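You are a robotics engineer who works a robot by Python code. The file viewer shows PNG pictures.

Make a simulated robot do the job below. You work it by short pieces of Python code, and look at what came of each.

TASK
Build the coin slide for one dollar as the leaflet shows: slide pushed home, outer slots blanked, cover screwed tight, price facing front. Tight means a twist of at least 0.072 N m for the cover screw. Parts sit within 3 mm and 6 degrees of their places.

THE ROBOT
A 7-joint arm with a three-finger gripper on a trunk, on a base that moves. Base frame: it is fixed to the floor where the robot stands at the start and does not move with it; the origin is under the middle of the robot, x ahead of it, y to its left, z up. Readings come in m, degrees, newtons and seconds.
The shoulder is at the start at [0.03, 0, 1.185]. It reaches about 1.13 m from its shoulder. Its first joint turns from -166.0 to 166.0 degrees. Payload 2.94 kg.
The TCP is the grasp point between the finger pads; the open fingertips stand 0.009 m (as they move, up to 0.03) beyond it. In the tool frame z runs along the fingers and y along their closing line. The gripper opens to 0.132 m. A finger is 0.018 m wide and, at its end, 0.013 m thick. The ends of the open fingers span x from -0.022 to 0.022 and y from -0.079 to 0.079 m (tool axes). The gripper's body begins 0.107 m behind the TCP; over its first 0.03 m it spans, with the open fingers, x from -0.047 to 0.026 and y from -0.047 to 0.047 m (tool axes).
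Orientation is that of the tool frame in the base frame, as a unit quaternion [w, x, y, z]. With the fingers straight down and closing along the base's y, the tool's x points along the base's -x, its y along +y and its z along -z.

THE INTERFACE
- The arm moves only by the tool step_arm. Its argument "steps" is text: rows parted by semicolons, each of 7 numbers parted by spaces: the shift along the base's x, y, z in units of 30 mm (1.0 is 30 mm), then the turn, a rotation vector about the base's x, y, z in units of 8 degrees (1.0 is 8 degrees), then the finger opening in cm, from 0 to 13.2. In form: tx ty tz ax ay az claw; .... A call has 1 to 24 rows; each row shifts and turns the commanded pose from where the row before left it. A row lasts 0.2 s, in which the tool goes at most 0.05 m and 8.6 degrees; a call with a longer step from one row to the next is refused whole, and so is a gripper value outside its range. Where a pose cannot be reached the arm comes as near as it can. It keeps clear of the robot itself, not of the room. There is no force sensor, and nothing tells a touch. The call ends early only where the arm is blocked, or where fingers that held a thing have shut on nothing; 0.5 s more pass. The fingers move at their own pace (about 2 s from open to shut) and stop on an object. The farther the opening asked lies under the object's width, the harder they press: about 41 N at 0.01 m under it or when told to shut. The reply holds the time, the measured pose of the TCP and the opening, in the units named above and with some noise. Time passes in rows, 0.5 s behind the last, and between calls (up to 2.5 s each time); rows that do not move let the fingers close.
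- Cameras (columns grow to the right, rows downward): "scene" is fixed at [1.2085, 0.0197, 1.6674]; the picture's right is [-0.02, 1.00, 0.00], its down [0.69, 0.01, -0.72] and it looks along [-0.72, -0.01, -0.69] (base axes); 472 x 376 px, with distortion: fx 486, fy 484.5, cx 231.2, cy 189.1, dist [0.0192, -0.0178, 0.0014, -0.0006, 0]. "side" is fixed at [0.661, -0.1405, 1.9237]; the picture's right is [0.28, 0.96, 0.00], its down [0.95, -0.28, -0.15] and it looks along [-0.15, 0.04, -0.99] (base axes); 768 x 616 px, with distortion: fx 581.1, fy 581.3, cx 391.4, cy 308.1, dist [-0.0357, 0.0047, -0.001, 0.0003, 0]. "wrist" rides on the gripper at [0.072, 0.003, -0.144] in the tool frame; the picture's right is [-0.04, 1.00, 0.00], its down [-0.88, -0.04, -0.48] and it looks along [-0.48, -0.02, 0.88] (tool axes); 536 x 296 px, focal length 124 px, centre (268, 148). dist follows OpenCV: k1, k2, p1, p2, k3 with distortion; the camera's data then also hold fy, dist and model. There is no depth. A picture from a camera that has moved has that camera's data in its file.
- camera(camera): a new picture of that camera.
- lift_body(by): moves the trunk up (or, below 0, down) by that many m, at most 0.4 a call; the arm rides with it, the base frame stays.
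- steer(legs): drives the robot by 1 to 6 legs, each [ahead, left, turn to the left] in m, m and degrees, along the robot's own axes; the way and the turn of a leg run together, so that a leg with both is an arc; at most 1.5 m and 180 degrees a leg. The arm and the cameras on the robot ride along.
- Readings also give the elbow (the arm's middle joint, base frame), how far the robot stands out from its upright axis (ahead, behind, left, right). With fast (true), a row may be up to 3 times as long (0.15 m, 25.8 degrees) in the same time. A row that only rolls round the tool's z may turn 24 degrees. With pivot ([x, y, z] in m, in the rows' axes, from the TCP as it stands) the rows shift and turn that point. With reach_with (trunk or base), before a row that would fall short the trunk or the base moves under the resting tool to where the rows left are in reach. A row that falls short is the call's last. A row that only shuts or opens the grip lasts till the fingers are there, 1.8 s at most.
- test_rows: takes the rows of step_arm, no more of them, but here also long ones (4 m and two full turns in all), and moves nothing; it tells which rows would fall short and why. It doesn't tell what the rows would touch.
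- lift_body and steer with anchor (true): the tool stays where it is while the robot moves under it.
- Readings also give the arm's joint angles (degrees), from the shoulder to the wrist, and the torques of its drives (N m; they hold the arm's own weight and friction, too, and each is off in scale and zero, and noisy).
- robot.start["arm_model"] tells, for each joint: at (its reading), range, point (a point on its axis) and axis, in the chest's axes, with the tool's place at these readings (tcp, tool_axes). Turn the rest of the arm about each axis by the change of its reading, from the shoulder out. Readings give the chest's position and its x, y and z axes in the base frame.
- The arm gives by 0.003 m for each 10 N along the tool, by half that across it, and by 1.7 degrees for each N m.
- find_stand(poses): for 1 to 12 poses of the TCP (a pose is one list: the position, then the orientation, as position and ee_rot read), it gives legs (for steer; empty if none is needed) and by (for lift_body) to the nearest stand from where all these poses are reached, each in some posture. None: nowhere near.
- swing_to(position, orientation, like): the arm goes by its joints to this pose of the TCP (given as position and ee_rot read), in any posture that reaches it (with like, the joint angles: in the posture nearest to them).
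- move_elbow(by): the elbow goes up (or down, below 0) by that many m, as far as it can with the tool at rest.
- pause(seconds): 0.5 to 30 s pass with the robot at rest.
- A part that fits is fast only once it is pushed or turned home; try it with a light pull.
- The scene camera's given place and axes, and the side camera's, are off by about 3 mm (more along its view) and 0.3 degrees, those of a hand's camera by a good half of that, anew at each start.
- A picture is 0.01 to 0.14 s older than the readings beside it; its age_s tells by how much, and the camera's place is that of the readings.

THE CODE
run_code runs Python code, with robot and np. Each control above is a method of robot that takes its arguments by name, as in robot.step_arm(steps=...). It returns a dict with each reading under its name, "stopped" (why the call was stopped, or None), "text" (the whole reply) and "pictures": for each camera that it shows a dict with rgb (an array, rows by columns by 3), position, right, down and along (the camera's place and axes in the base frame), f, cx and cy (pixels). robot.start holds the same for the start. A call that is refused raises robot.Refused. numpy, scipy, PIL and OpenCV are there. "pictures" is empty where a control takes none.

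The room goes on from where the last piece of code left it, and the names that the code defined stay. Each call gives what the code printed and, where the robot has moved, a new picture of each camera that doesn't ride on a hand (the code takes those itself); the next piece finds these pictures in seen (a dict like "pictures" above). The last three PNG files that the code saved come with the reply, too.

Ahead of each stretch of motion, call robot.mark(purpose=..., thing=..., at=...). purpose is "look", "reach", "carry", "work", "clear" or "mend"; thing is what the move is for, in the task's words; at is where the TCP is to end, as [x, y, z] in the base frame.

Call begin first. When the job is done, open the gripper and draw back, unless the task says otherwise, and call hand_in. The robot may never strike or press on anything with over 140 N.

Request:
begin()

```text
The code runs in /workdir/runs/start0.
t: 0.0
position: [0.3266, -0.3768, 1.1613]
ee_rot: [-0.002, 0.001, 1.0, 0.001]
gripper_width: 0.1321
joint angles: [51.9, -0.1, 16.4, 105.1, 0.0, 58.5, -51.9]
joint torques: [-0.04, -16.08, -18.44, -12.27, -0.23, -0.42, -0.42]
elbow: [0.0947, -0.0841, 1.6094]
trunk travel left (down, up): [-0.249, 0.291]
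robot x, y, heading: [-0.0004, 0.0007, 0.0]
stands out: [0.39, 0.27, 0.271, 0.465]
chest position: [0.0017, -0.0019, 1.1833]
chest axes: [[1.0, 0.0, -0.0024], [0.0, 1.0, 0.0014], [0.0024, -0.0014, 1.0]]
at 0 s; pictures: scene, side
```

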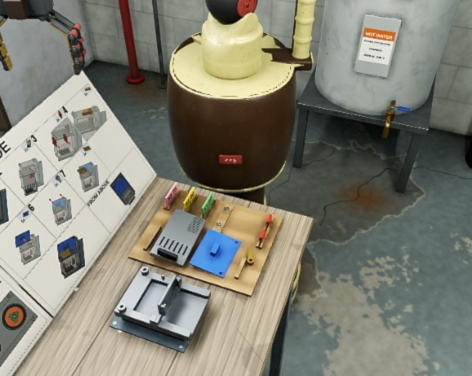

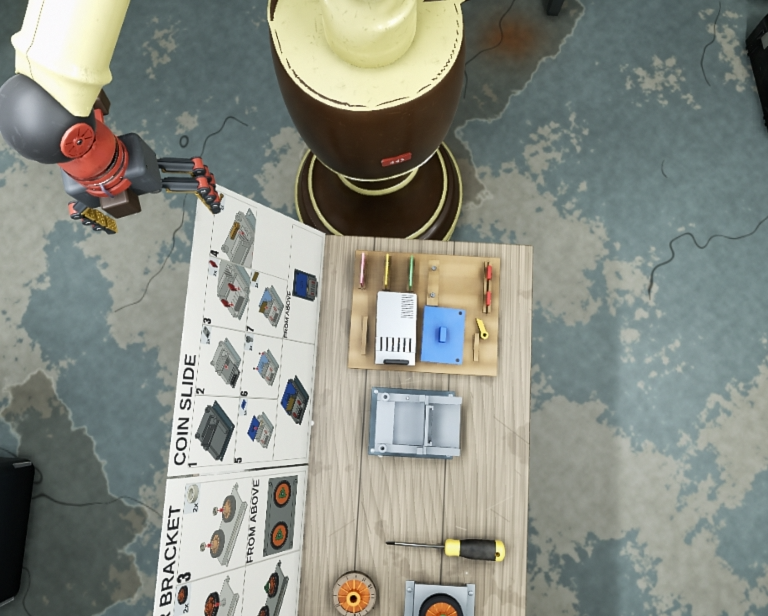

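```python
import cv2, json
from PIL import Image
print({k:v for k,v in robot.start.items() if k not in('pictures',)})
for k,p in robot.start['pictures'].items():
    print(k,{a:b for a,b in p.items() if a!='rgb'})
def crop(p,x0,y0,x1,y1,s,name,rot=None):
    im=p['rgb'] if isinstance(p,dict) else p
    c=np.ascontiguousarray(im[y0:y1,x0:x1])
    c=cv2.resize(c,None,fx=s,fy=s,interpolation=cv2.INTER_CUBIC)
    if rot is not None: c=np.rot90(c,rot)
    Image.fromarray(np.clip(c,0,255).astype(np.uint8)).save(name)
S=robot.start['pictures']['side'];C=robot.start['pictures']['scene']
crop(S,160,180,335,480,5,'a.png',rot=-1)
crop(S,335,235,515,470,5,'b.png')
crop(C,90,165,300,365,5,'c.png')
```

```text
{'stopped': None, 'text': 't: 0.0\nposition: [0.3266, -0.3768, 1.1613]\nee_rot: [-0.002, 0.001, 1.0, 0.001]\ngripper_width: 0.1321\njoint angles: [51.9, -0.1, 16.4, 105.1, 0.0, 58.5, -51.9]\njoint torques: [-0.04, -16.08, -18.44, -12.27, -0.23, -0.42, -0.42]\nelbow: [0.0947, -0.0841, 1.6094]\ntrunk travel left (down, up): [-0.249, 0.291]\nrobot x, y, heading: [-0.0004, 0.0007, 0.0]\nstands out: [0.39, 0.27, 0.271, 0.465]\nchest position: [0.0017, -0.0019, 1.1833]\nchest axes: [[1.0, 0.0, -0.0024], [0.0, 1.0, 0.0014], [0.0024, -0.0014, 1.0]]', 't': 0.0, 'position': [0.3266, -0.3768, 1.1613], 'ee_rot': [-0.002, 0.001, 1.0, 0.001], 'gripper_width': 0.1321, 'joint angles': [51.9, -0.1, 16.4, 105.1, 0.0, 58.5, -51.9], 'joint torques': [-0.04, -16.08, -18.44, -12.27, -0.23, -0.42, -0.42], 'elbow': [0.0947, -0.0841, 1.6094], 'trunk travel left (down, up)': [-0.249, 0.291], 'robot x, y, heading': [-0.0004, 0.0007, 0.0], 'stands out': [0.39, 0.27, 0.271, 0.465], 'chest position': [0.0017, -0.0019, 1.1833], 'chest axes': [[1.0, 0.0, -0.0024], [0.0, 1.0, 0.0014], [0.0024, -0.0014, 1.0]],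 'arm_model': {'at': [51.91, -0.09, 16.41, 105.08, 0.05, 58.53, -51.94], 'range': [[-164.0, 164.0], [-84.0, 118.0], [-26.0, 95.0], [2.0, 147.0], [-164.0, 164.0], [-115.0, 115.0], [-172.0, 172.0]], 'point': [[0.0276, 0.0014, -0.1769], [0.0272, 0.0017, 0.0011], [0.0265, 0.0022, 0.2247], [0.0893, -0.0783, 0.4279], [0.1723, -0.1842, 0.3949], [0.3205, -0.3729, 0.2493], [0.3207, -0.3731, 0.1793]], 'axis': [[0.0024, -0.0014, -1.0], [0.7871, 0.6169, 0.001], [0.7871, 0.6169, 0.001], [0.7871, 0.6169, 0.001], [0.5277, -0.6725, -0.5189], [0.7873, 0.6165, 0.0017], [0.0036, -0.0018, -1.0]], 'slides': [False, False, False, False, False, False, False], 'tcp': [0.3214, -0.3734, -0.0187], 'tool_axes': [[-1.0, 0.0, -0.0036], [0.0, 1.0, -0.0018], [0.0036, -0.0018, -1.0]]}}
scene {'position': array([1.2085, 0.0197, 1.6674]), 'right': array([-0.0203,  0.9998,  0.    ]), 'down': array([ 0.6929,  0.014 , -0.7209]), 'along': array([-0.7207, -0.0146, -0.6931]), 'f': 486.0, 'cx': 231.2, 'cy': 189.1, 'fy': 484.5, 'dist': array([ 0.0192, -0.0178,  0.0014, -0.0006,  0.    ]), 'model': 'radial', 'age_s': 0.1}
wrist {'position': array([ 0.256 , -0.374 ,  1.3063]), 'right': array([ 0.0426,  0.9991, -0.    ]), 'down': array([ 0.8792, -0.0375,  0.475 ]), 'along': array([ 0.4745, -0.0203, -0.8801]), 'f': 124.4, 'cx': 268.0, 'cy': 148.0, 'age_s': 0.103}
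side {'position': array([ 0.661 , -0.1405,  1.9237]), 'right': array([0.2787, 0.9604, 0.    ]), 'down': array([ 0.9488, -0.2754, -0.155 ]), 'along': array([-0.1489,  0.0432, -0.9879]), 'f': 581.1, 'cx': 391.4, 'cy': 308.1, 'fy': 581.3, 'dist': array([-0.0357,  0.0047, -0.001 ,  0.0003,  0.    ]), 'model': 'radial', 'age_s': 0.095}
at 0 s; pictures: a.png, b.png, c.png
```

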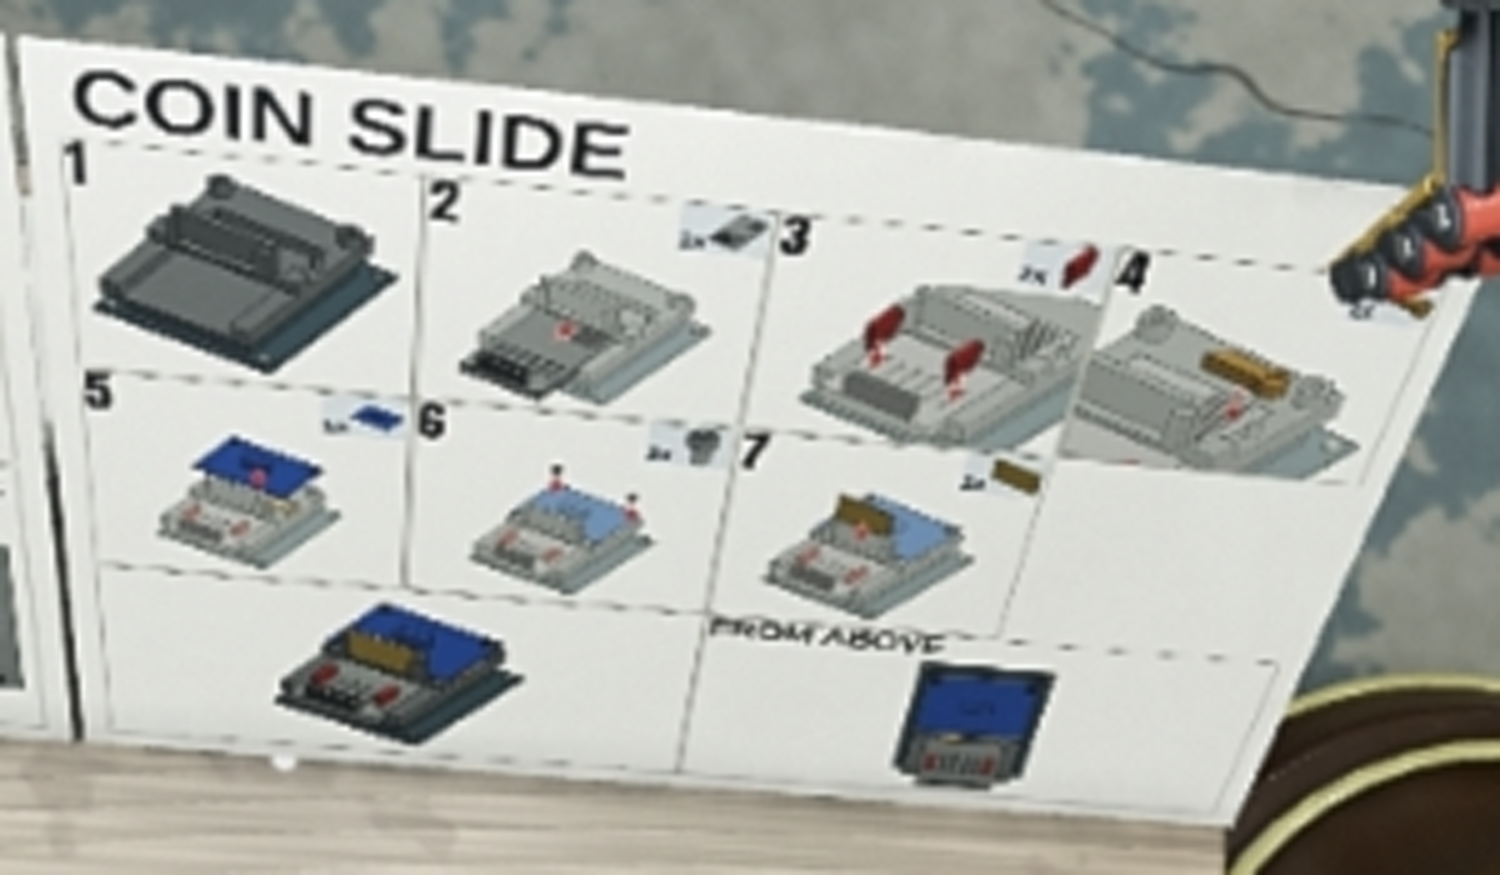

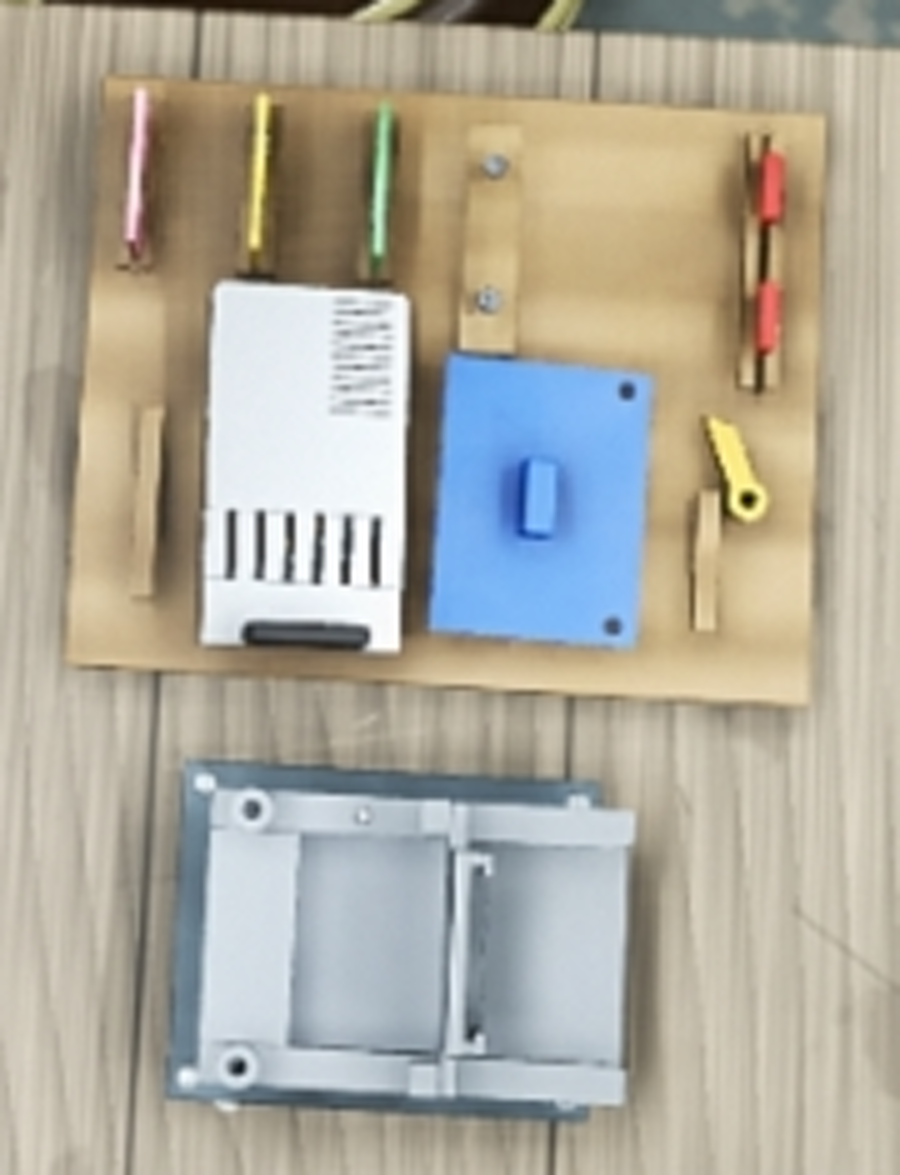

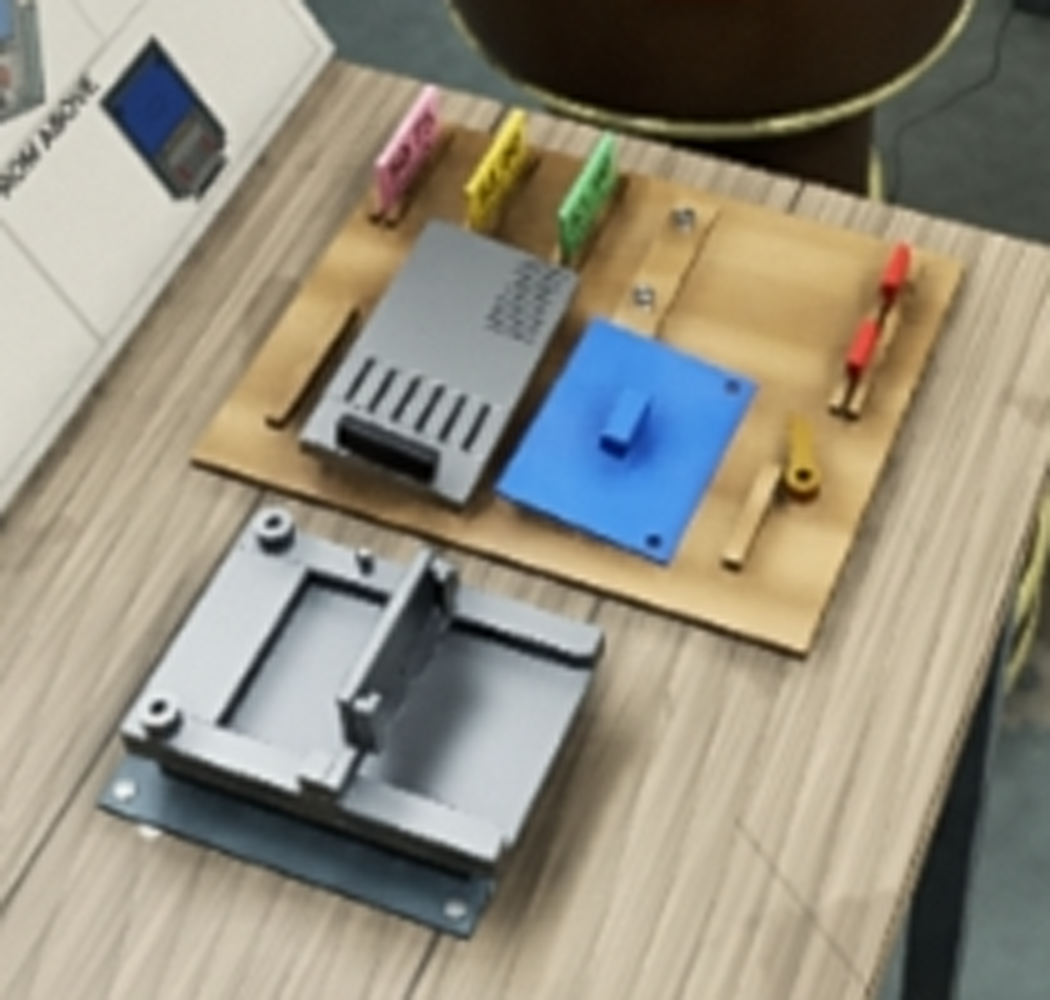

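```python
def grab(cam,n=1):
    acc=None
    for i in range(n):
        r=robot.camera(camera=cam); p=r['pictures'][cam]
        acc=p['rgb'].astype(np.float32) if acc is None else acc+p['rgb']
    p=dict(p); p['rgb']=acc/n; p['t']=r.get('t')
    return p
S=grab('side',12); C=grab('scene',12); W=grab('wrist',4)
print(S['t'],C['t'],W['t'])
crop(C,0,60,170,376,4,'a.png')
crop(C,155,175,240,230,14,'b.png')
crop(W,0,0,536,296,2,'c.png')
```

```text
None None None
at 0 s; pictures: a.png, b.png, c.png
```

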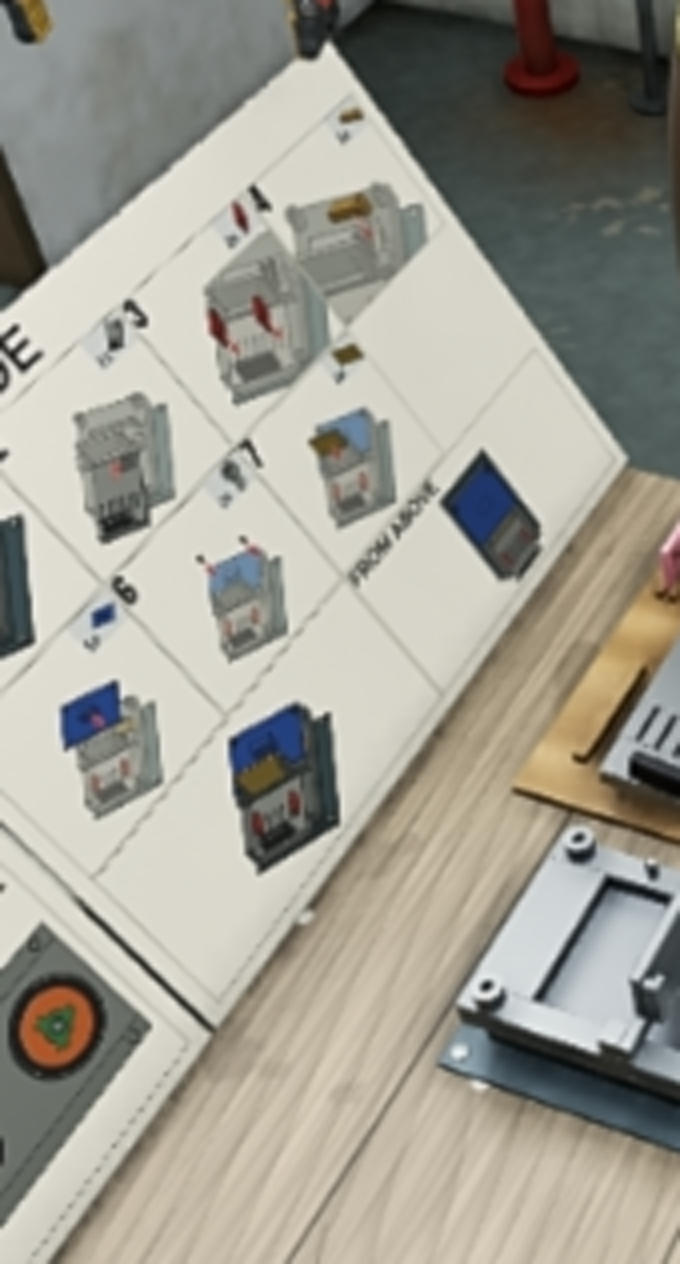

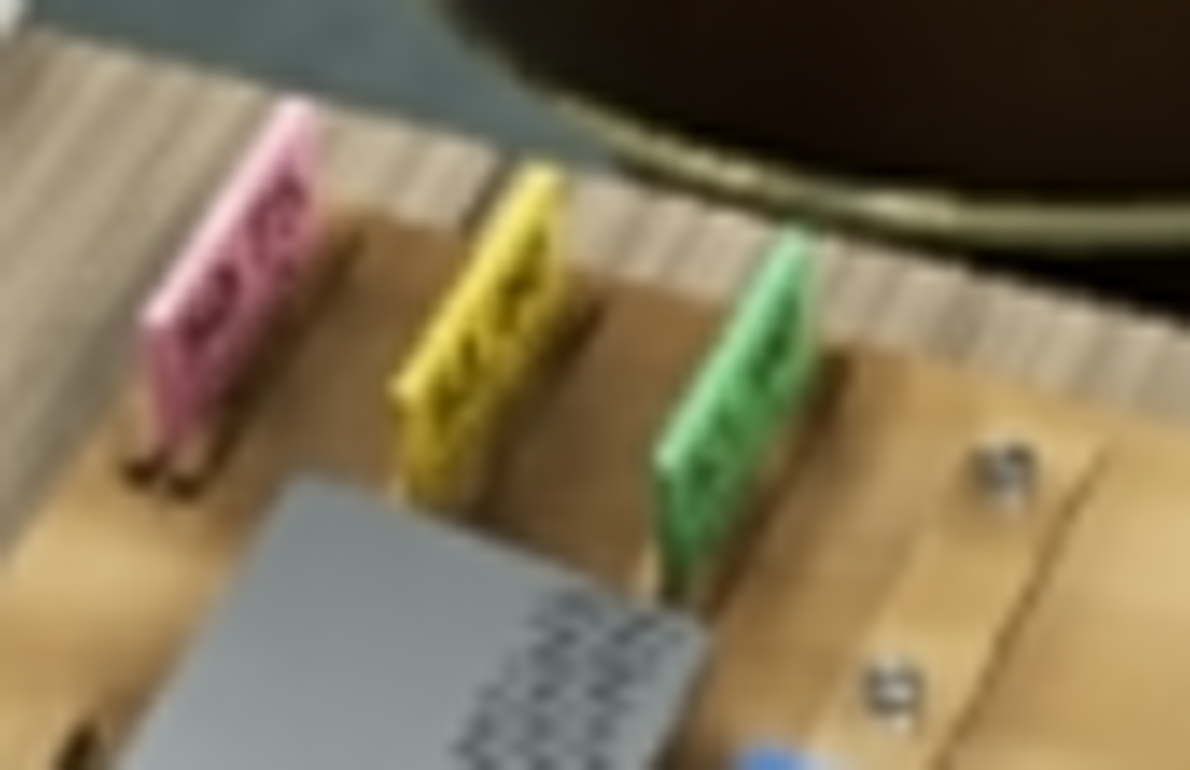

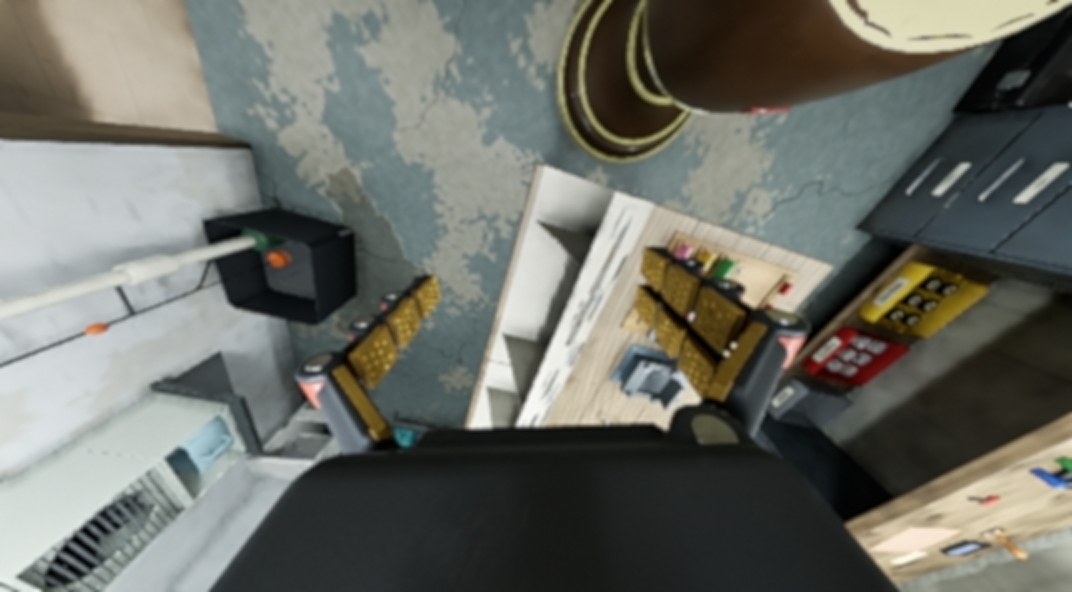

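```python
from scipy.spatial.transform import Rotation as Rot
from scipy.optimize import least_squares
np.set_printoptions(precision=4,suppress=True,linewidth=160)
def camR(p): return np.array([p['right'],p['down'],p['along']],float)
def proj(p,X):
    X=np.asarray(X,float); q=(X-p['position'])@camR(p).T
    x=q[...,0]/q[...,2]; y=q[...,1]/q[...,2]
    if 'dist' in p:
        k1,k2,p1,p2,k3=p['dist']; r2=x*x+y*y; g=1+k1*r2+k2*r2**2+k3*r2**3
        x,y=x*g+2*p1*x*y+p2*(r2+2*x*x), y*g+p1*(r2+2*y*y)+2*p2*x*y
    return np.stack([p['f']*x+p['cx'],p.get('fy',p['f'])*y+p['cy']],-1)
def ray(p,uv):
    K=np.array([[p['f'],0,p['cx']],[0,p.get('fy',p['f']),p['cy']],[0,0,1]])
    xy=cv2.undistortPoints(np.array([[uv]],float),K,np.array(p.get('dist',np.zeros(5))))[0,0]
    d=np.linalg.solve(camR(p),np.array([xy[0],xy[1],1])); return d/np.linalg.norm(d)
def onz(p,uv,z):
    d=ray(p,uv); return p['position']+d*(z-p['position'][2])/d[2]
def tri(*obs):
    A=np.zeros((3,3));b=np.zeros(3)
    for p,uv in obs:
        d=ray(p,uv);M=np.eye(3)-np.outer(d,d);A+=M;b+=M@p['position']
    X=np.linalg.solve(A,b)
    return X,[np.round(proj(p,X)-uv,2) for p,uv in obs]
def uc(x,y,x0,y0,s): return np.array([x0+(x+.5)/s-.5,y0+(y+.5)/s-.5])
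sb=lambda x,y:uc(x,y,335,235,5); cb=lambda x,y:uc(x,y,90,165,5)
pts={'boss1':((253,808),(273,525)),'boss2':((238,1066),(159,711)),'pin':((364,815),(365,555)),
'screw1':((493,165),(683,216)),'screw2':((487,299),(644,296)),'ch1':((627,390),(733,386)),'ch2':((613,626),(654,541)),
'pawl':((747,498),(803,476)),'tray1':((67,663),(192,460)),'tray2':((808,704),(806,652)),'tray3':((826,116),(963,260)),
'sl1':((201,645),(301,440)),'sl2':((401,653),(465,500)),'sl3':((217,282),(432,221)),'bolt':((187,1078),(124,790)),
'cv1':((430,630),(496,489)),'cv2':((635,647),(668,564)),'cv3':((652,374),(759,382)),'cv4':((447,353),(592,319)),
'hf1':((634,815),(604,628)),'hf2':((624,1104),(497,863)),'pinktop':((142,90),(430,88)),'yt':((263,95),(519,111)),'gt':((385,103),(609,134)),'red1':((773,153),(903,245))}
P={}
for k,(a,b) in pts.items():
    X,e=tri((S,sb(*a)),(C,cb(*b)));P[k]=X;print(k,X,e)
crop(S,360,378,475,468,10,'a.png')
crop(C,103,258,218,358,10,'b.png')
crop(S,375,525,520,575,9,'c.png')
```

```text
boss1 [ 0.6542 -0.1525  0.9209] [array([-1.65,  1.09]), array([ 1.78, -0.4 ])]
boss2 [ 0.7357 -0.1809  0.9208] [array([-1.45,  1.03]), array([ 1.7 , -0.38])]
pin [ 0.6669 -0.1165  0.9202] [array([-1.53,  0.99]), array([ 1.64, -0.38])]
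screw1 [ 0.4546 -0.0038  0.8853] [array([-1.46,  0.84]), array([ 1.33, -0.35])]
screw2 [ 0.5013 -0.0197  0.8832] [array([-1.31,  0.76]), array([ 1.23, -0.32])]
ch1 [0.547  0.0197 0.8783] [array([-1.47,  0.82]), array([ 1.4 , -0.38])]
ch2 [ 0.6275 -0.0105  0.8783] [array([-1.51,  0.87]), array([ 1.53, -0.4 ])]
pawl [0.5971 0.0489 0.8825] [array([-1.58,  0.86]), array([ 1.53, -0.42])]
tray1 [ 0.5852 -0.2028  0.8713] [array([-1.41,  0.94]), array([ 1.49, -0.31])]
tray2 [0.6738 0.0496 0.8717] [array([-1.53,  0.83]), array([ 1.56, -0.42])]
tray3 [0.4691 0.1213 0.875 ] [array([-1.61,  0.85]), array([ 1.43, -0.43])]
sl1 [ 0.594  -0.1539  0.8964] [array([-1.31,  0.84]), array([ 1.35, -0.29])]
sl2 [ 0.6159 -0.0865  0.8874] [array([-1.3,  0.8]), array([ 1.34, -0.32])]
sl3 [ 0.4705 -0.1133  0.8964] [array([-1.59,  0.97]), array([ 1.5 , -0.34])]
bolt [ 0.7382 -0.201   0.8718] [array([-1.3 ,  0.93]), array([ 1.55, -0.35])]
cv1 [ 0.611  -0.0744  0.8885] [array([-1.34,  0.82]), array([ 1.37, -0.33])]
cv2 [ 0.6368 -0.0047  0.876 ] [array([-1.47,  0.85]), array([ 1.5 , -0.39])]
cv3 [0.5437 0.0306 0.8772] [array([-1.4 ,  0.78]), array([ 1.33, -0.36])]
cv4 [ 0.5169 -0.0405  0.8856] [array([-1.73,  1.02]), array([ 1.64, -0.42])]
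hf1 [ 0.6927 -0.0265  0.9129] [array([-1.28,  0.76]), array([ 1.35, -0.35])]
hf2 [ 0.7854 -0.0582  0.9084] [array([-1.35,  0.86]), array([ 1.57, -0.41])]
pinktop [ 0.398  -0.1204  0.9088] [array([-1.7 ,  1.03]), array([ 1.53, -0.35])]
yt [ 0.4116 -0.079   0.9079] [array([-1.59,  0.95]), array([ 1.43, -0.35])]
gt [ 0.4268 -0.0376  0.9088] [array([-1.49,  0.87]), array([ 1.33, -0.34])]
red1 [0.4809 0.093  0.8967] [array([-1.67,  0.89]), array([ 1.49, -0.44])]
at 0 s; pictures: a.png, b.png, c.png
```

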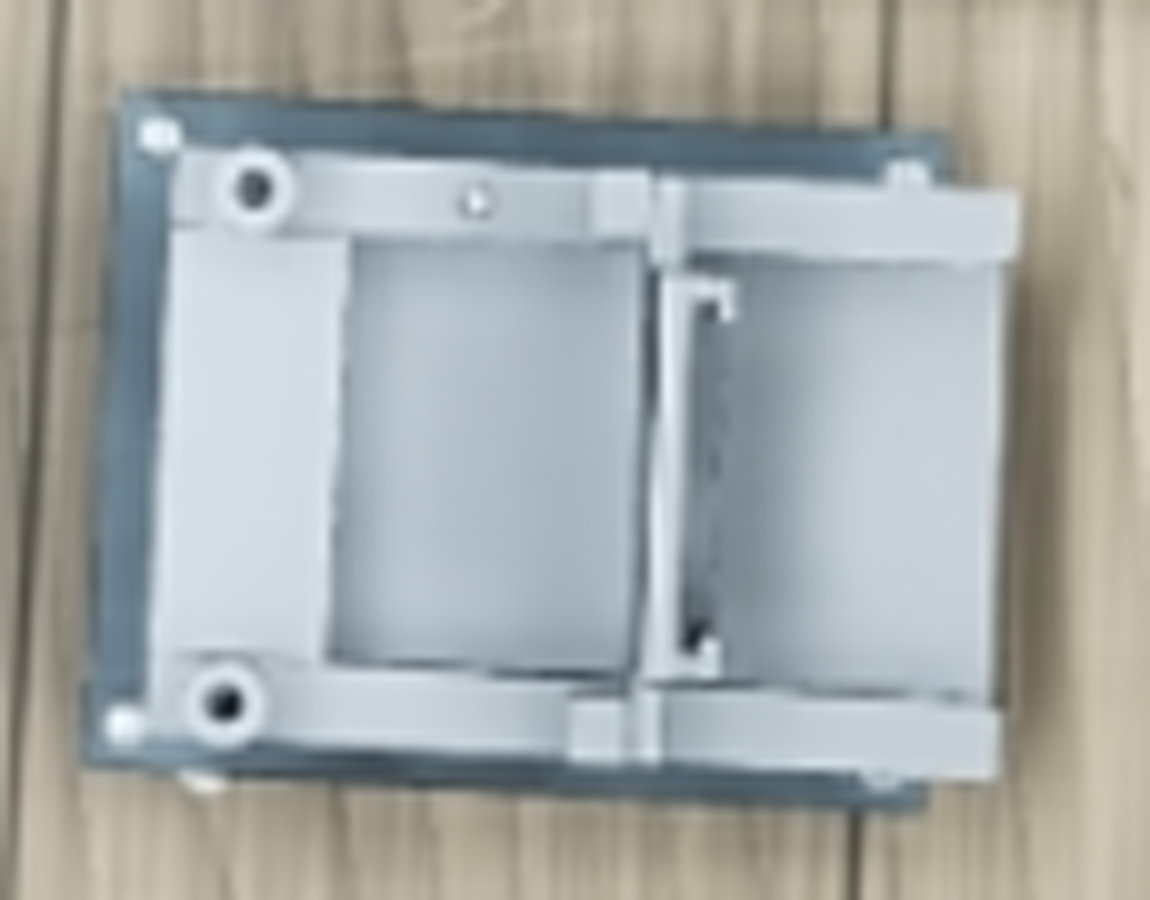

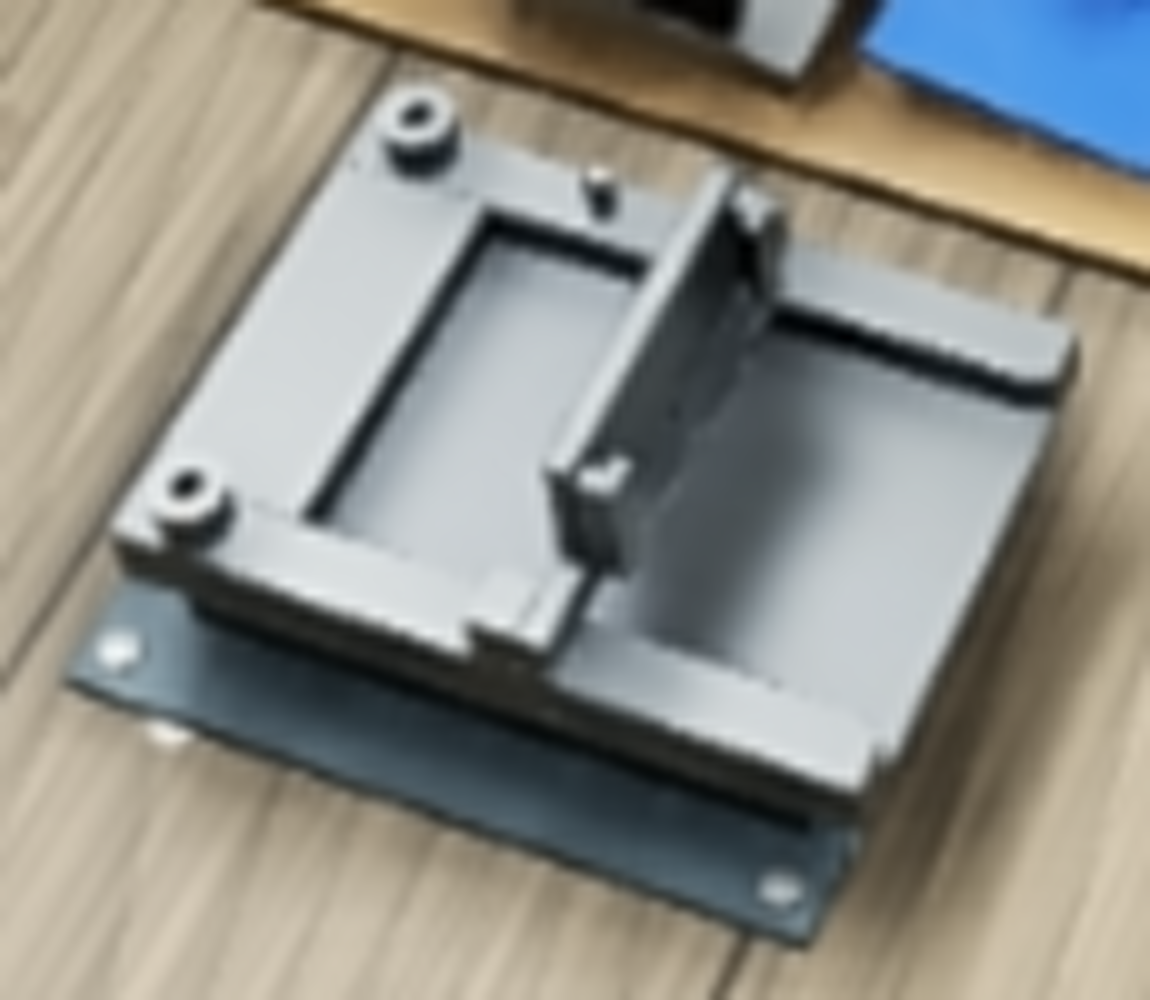

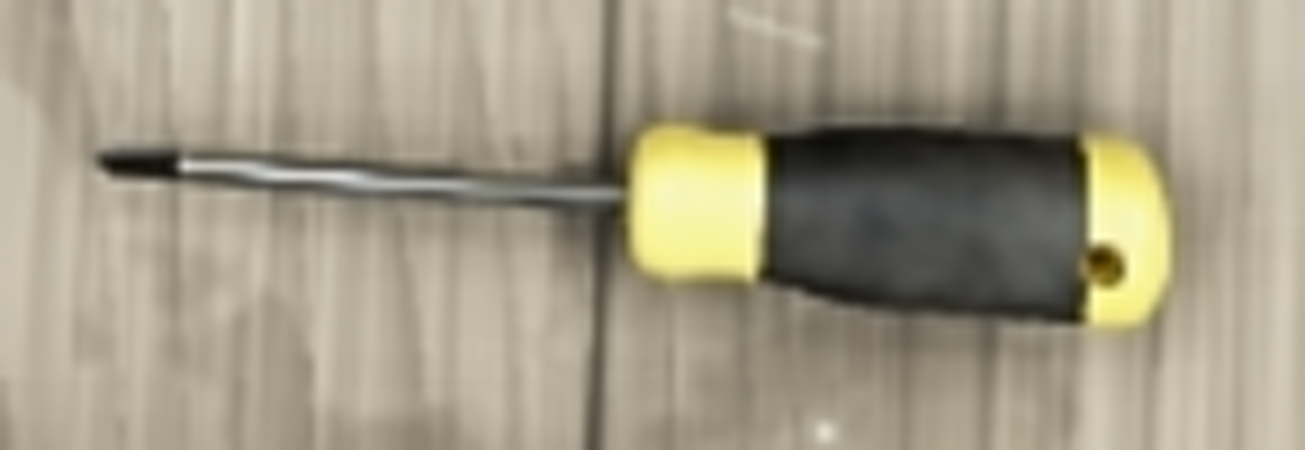

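```python
sa=lambda x,y: np.array([160+(y+.5)/5-.5, 180+(1500-1-x+.5)/5-.5])  # rotated crop coords
ca=lambda x,y: uc(x,y,0,60,4)
L=[]
for a,b in [((1278,661),(535,349)),((1220,813),(617,460)),((681,772),(443,694)),((708,613),(343,579)),((405,589),(225,714)),((415,400),(108,586)),((738,433),(232,444))]:
    X,e=tri((S,sa(*a)),(C,ca(*b)));print(X,e);L.append(X)
L=np.array(L);c=L.mean(0);n=np.linalg.svd(L-c)[2][2]; n*=np.sign(n[2])
ex=np.cross([0,0,1],n);ex/=np.linalg.norm(ex);ey=np.cross(n,ex);print(n,ex,ey)
def plane(p,o,ex,ey,xr,yr,res,interp=cv2.INTER_CUBIC):
    xs=np.arange(xr[0],xr[1],res);ys=np.arange(yr[0],yr[1],res)
    X=np.asarray(o)+xs[None,:,None]*np.asarray(ex)+ys[:,None,None]*np.asarray(ey)
    uv=proj(p,X).astype(np.float32)
    return np.clip(cv2.remap(p['rgb'].astype(np.float32),uv[...,0],uv[...,1],interp),0,255).astype(np.uint8)
def sv(im,n): Image.fromarray(np.clip(im,0,255).astype(np.uint8)).save(n)
sv(plane(S,c,ex,-ey,(-.26,.2),(-.2,.11),.0003,cv2.INTER_LANCZOS4),'a.png')
sv(plane(C,c,ex,-ey,(-.26,.2),(-.2,.11),.0003,cv2.INTER_LANCZOS4),'b.png')
th=np.radians(-19.2);U=np.array([np.cos(th),np.sin(th),0]);V=np.array([-np.sin(th),np.cos(th),0]);Z=np.array([0,0,1.])
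ims=[]
for k,uv in [('p',(318,112)),('y',(562,172)),('g',(812,238))]:
    o=onz(C,uc(*uv,155,175,14),0.9085)
    ims.append(plane(C,o,-U,-Z,(-.07,.01),(-.01,.04),.0002))
sv(np.hstack(ims),'c.png')
```

```text
[ 0.3246 -0.2248  0.9511] [array([-1.03,  0.63]), array([ 0.9 , -0.16])]
[ 0.336  -0.1831  0.8746] [array([-1.29,  0.79]), array([ 1.15, -0.23])]
[ 0.5269 -0.25    0.8767] [array([-1.41,  0.94]), array([ 1.45, -0.27])]
[ 0.5126 -0.2918  0.9495] [array([-1.54,  1.03]), array([ 1.55, -0.24])]
[ 0.6086 -0.3241  0.9547] [array([-1.59,  1.15]), array([ 1.75, -0.26])]
[ 0.5933 -0.3652  1.0259] [array([-1.26,  0.91]), array([ 1.37, -0.14])]
[ 0.5009 -0.3312  1.0317] [array([-2.03,  1.37]), array([ 2.  , -0.23])]
[0.2868 0.823  0.4904] [-0.9443  0.3291  0.    ] [-0.1614 -0.4631  0.8715]
at 0 s; pictures: a.png, b.png, c.png
```

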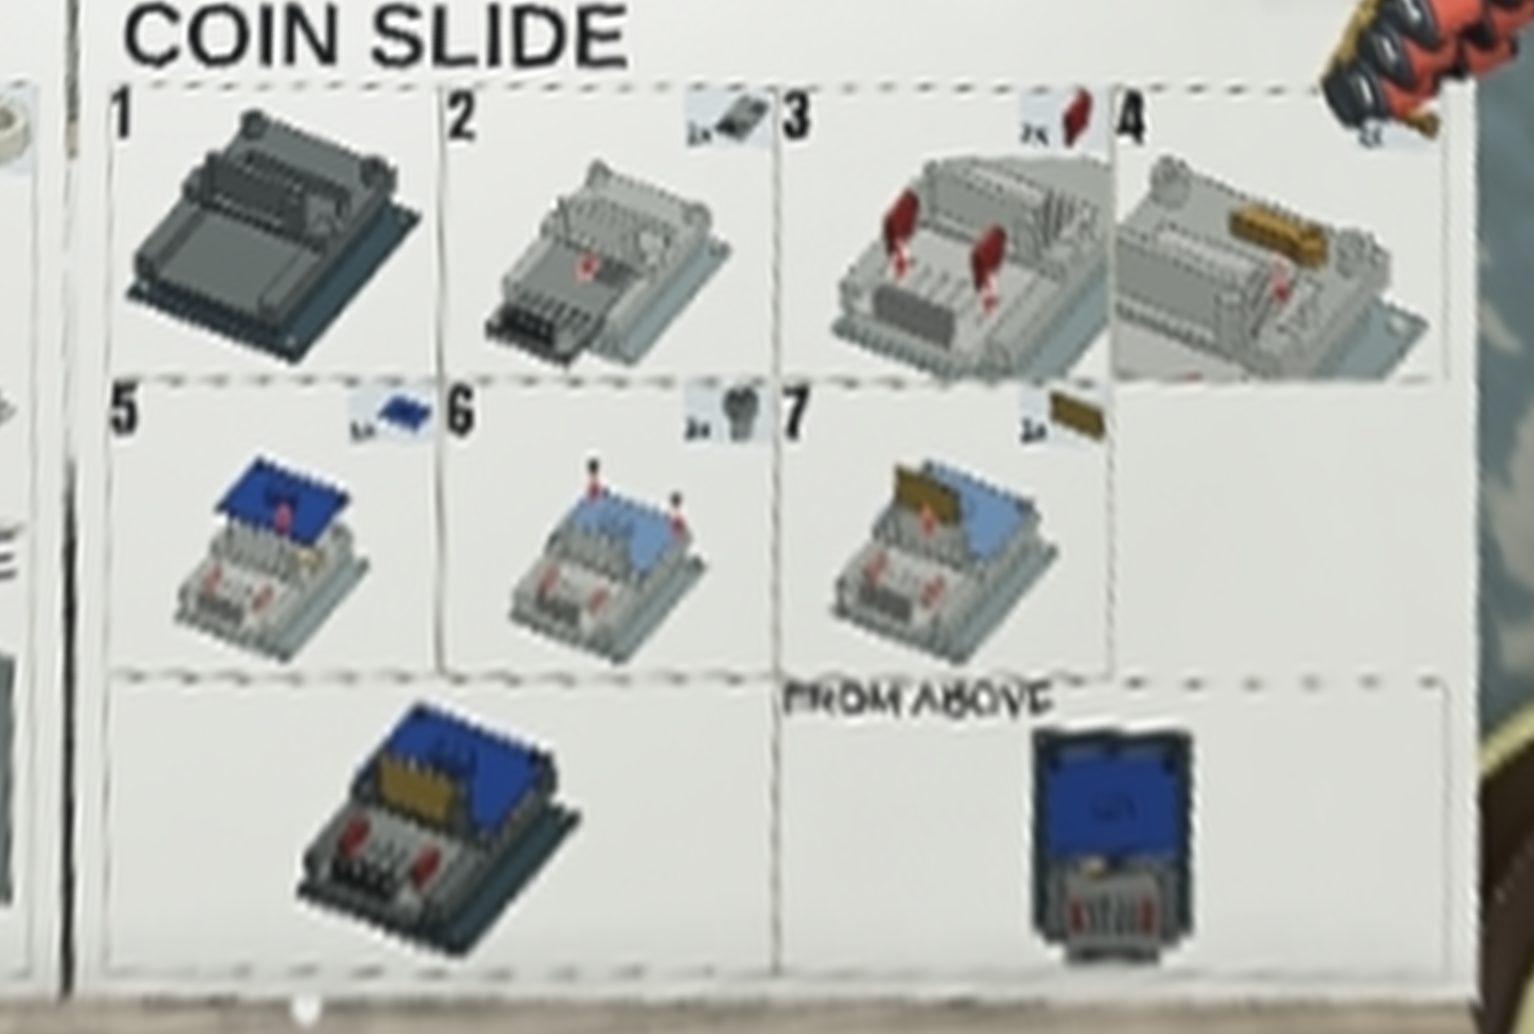

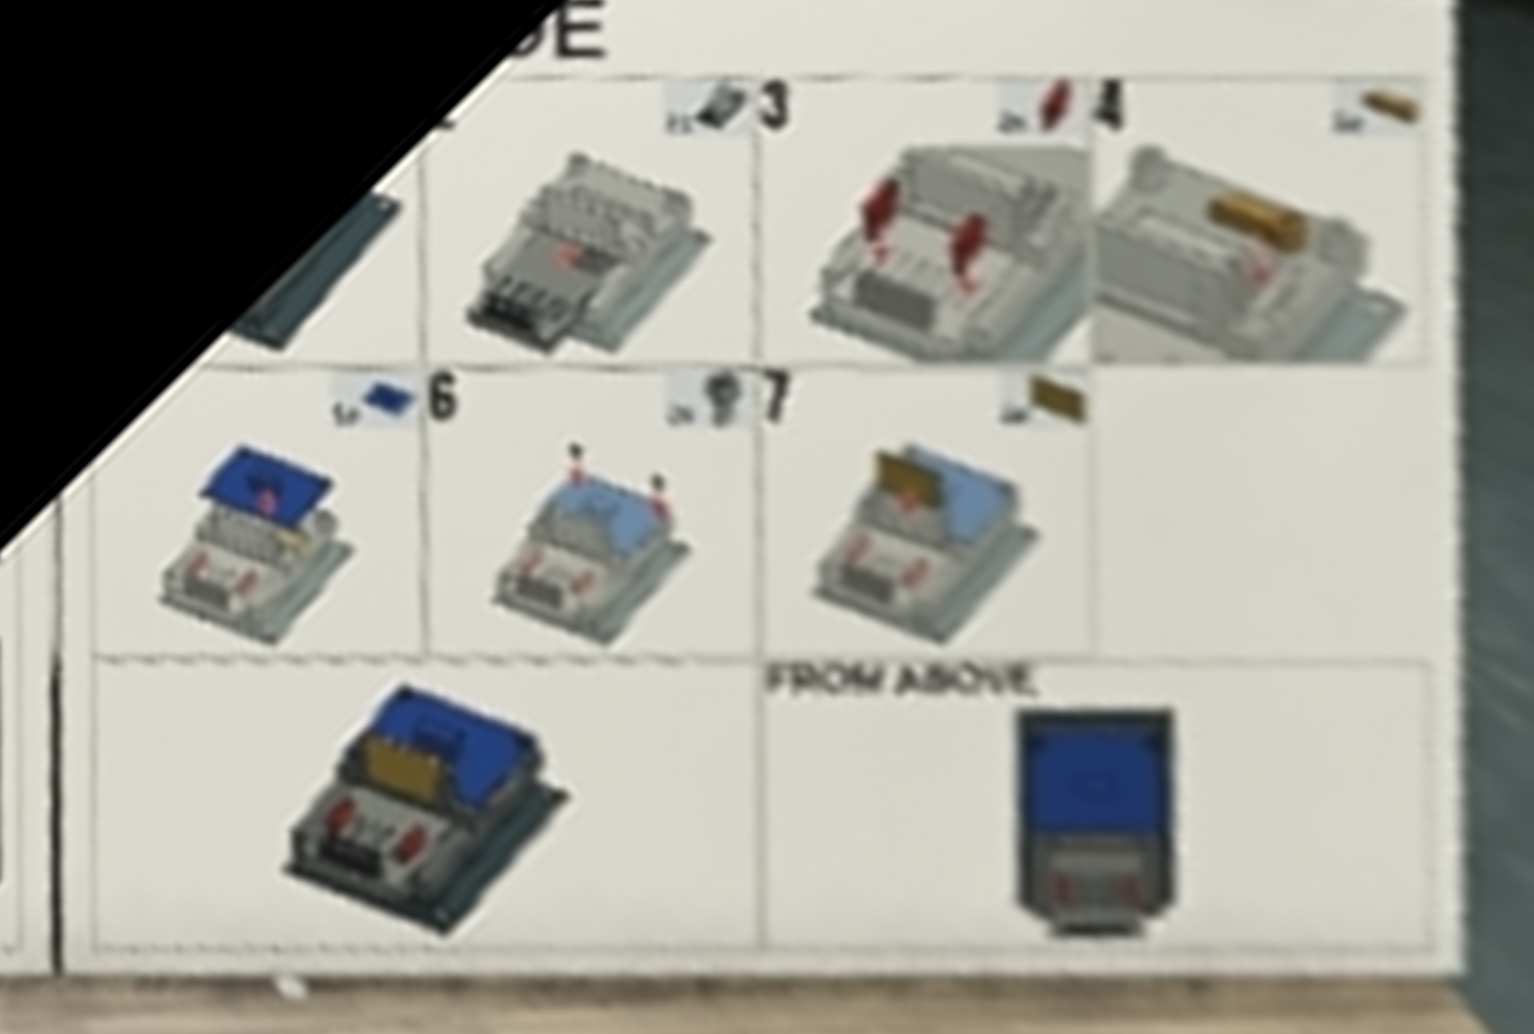

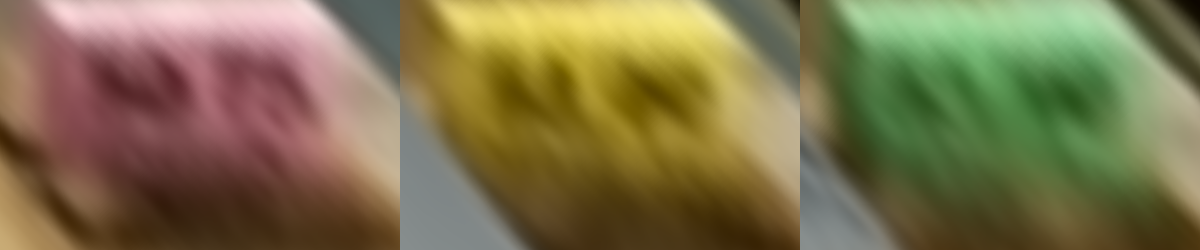

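```python
crop(W,135,110,415,235,5.5,'a.png')
crop(S,50,110,240,250,7,'b.png')
crop(C,135,195,285,300,10,'c.png')
```

```text
at 0 s; pictures: a.png, b.png, c.png
```

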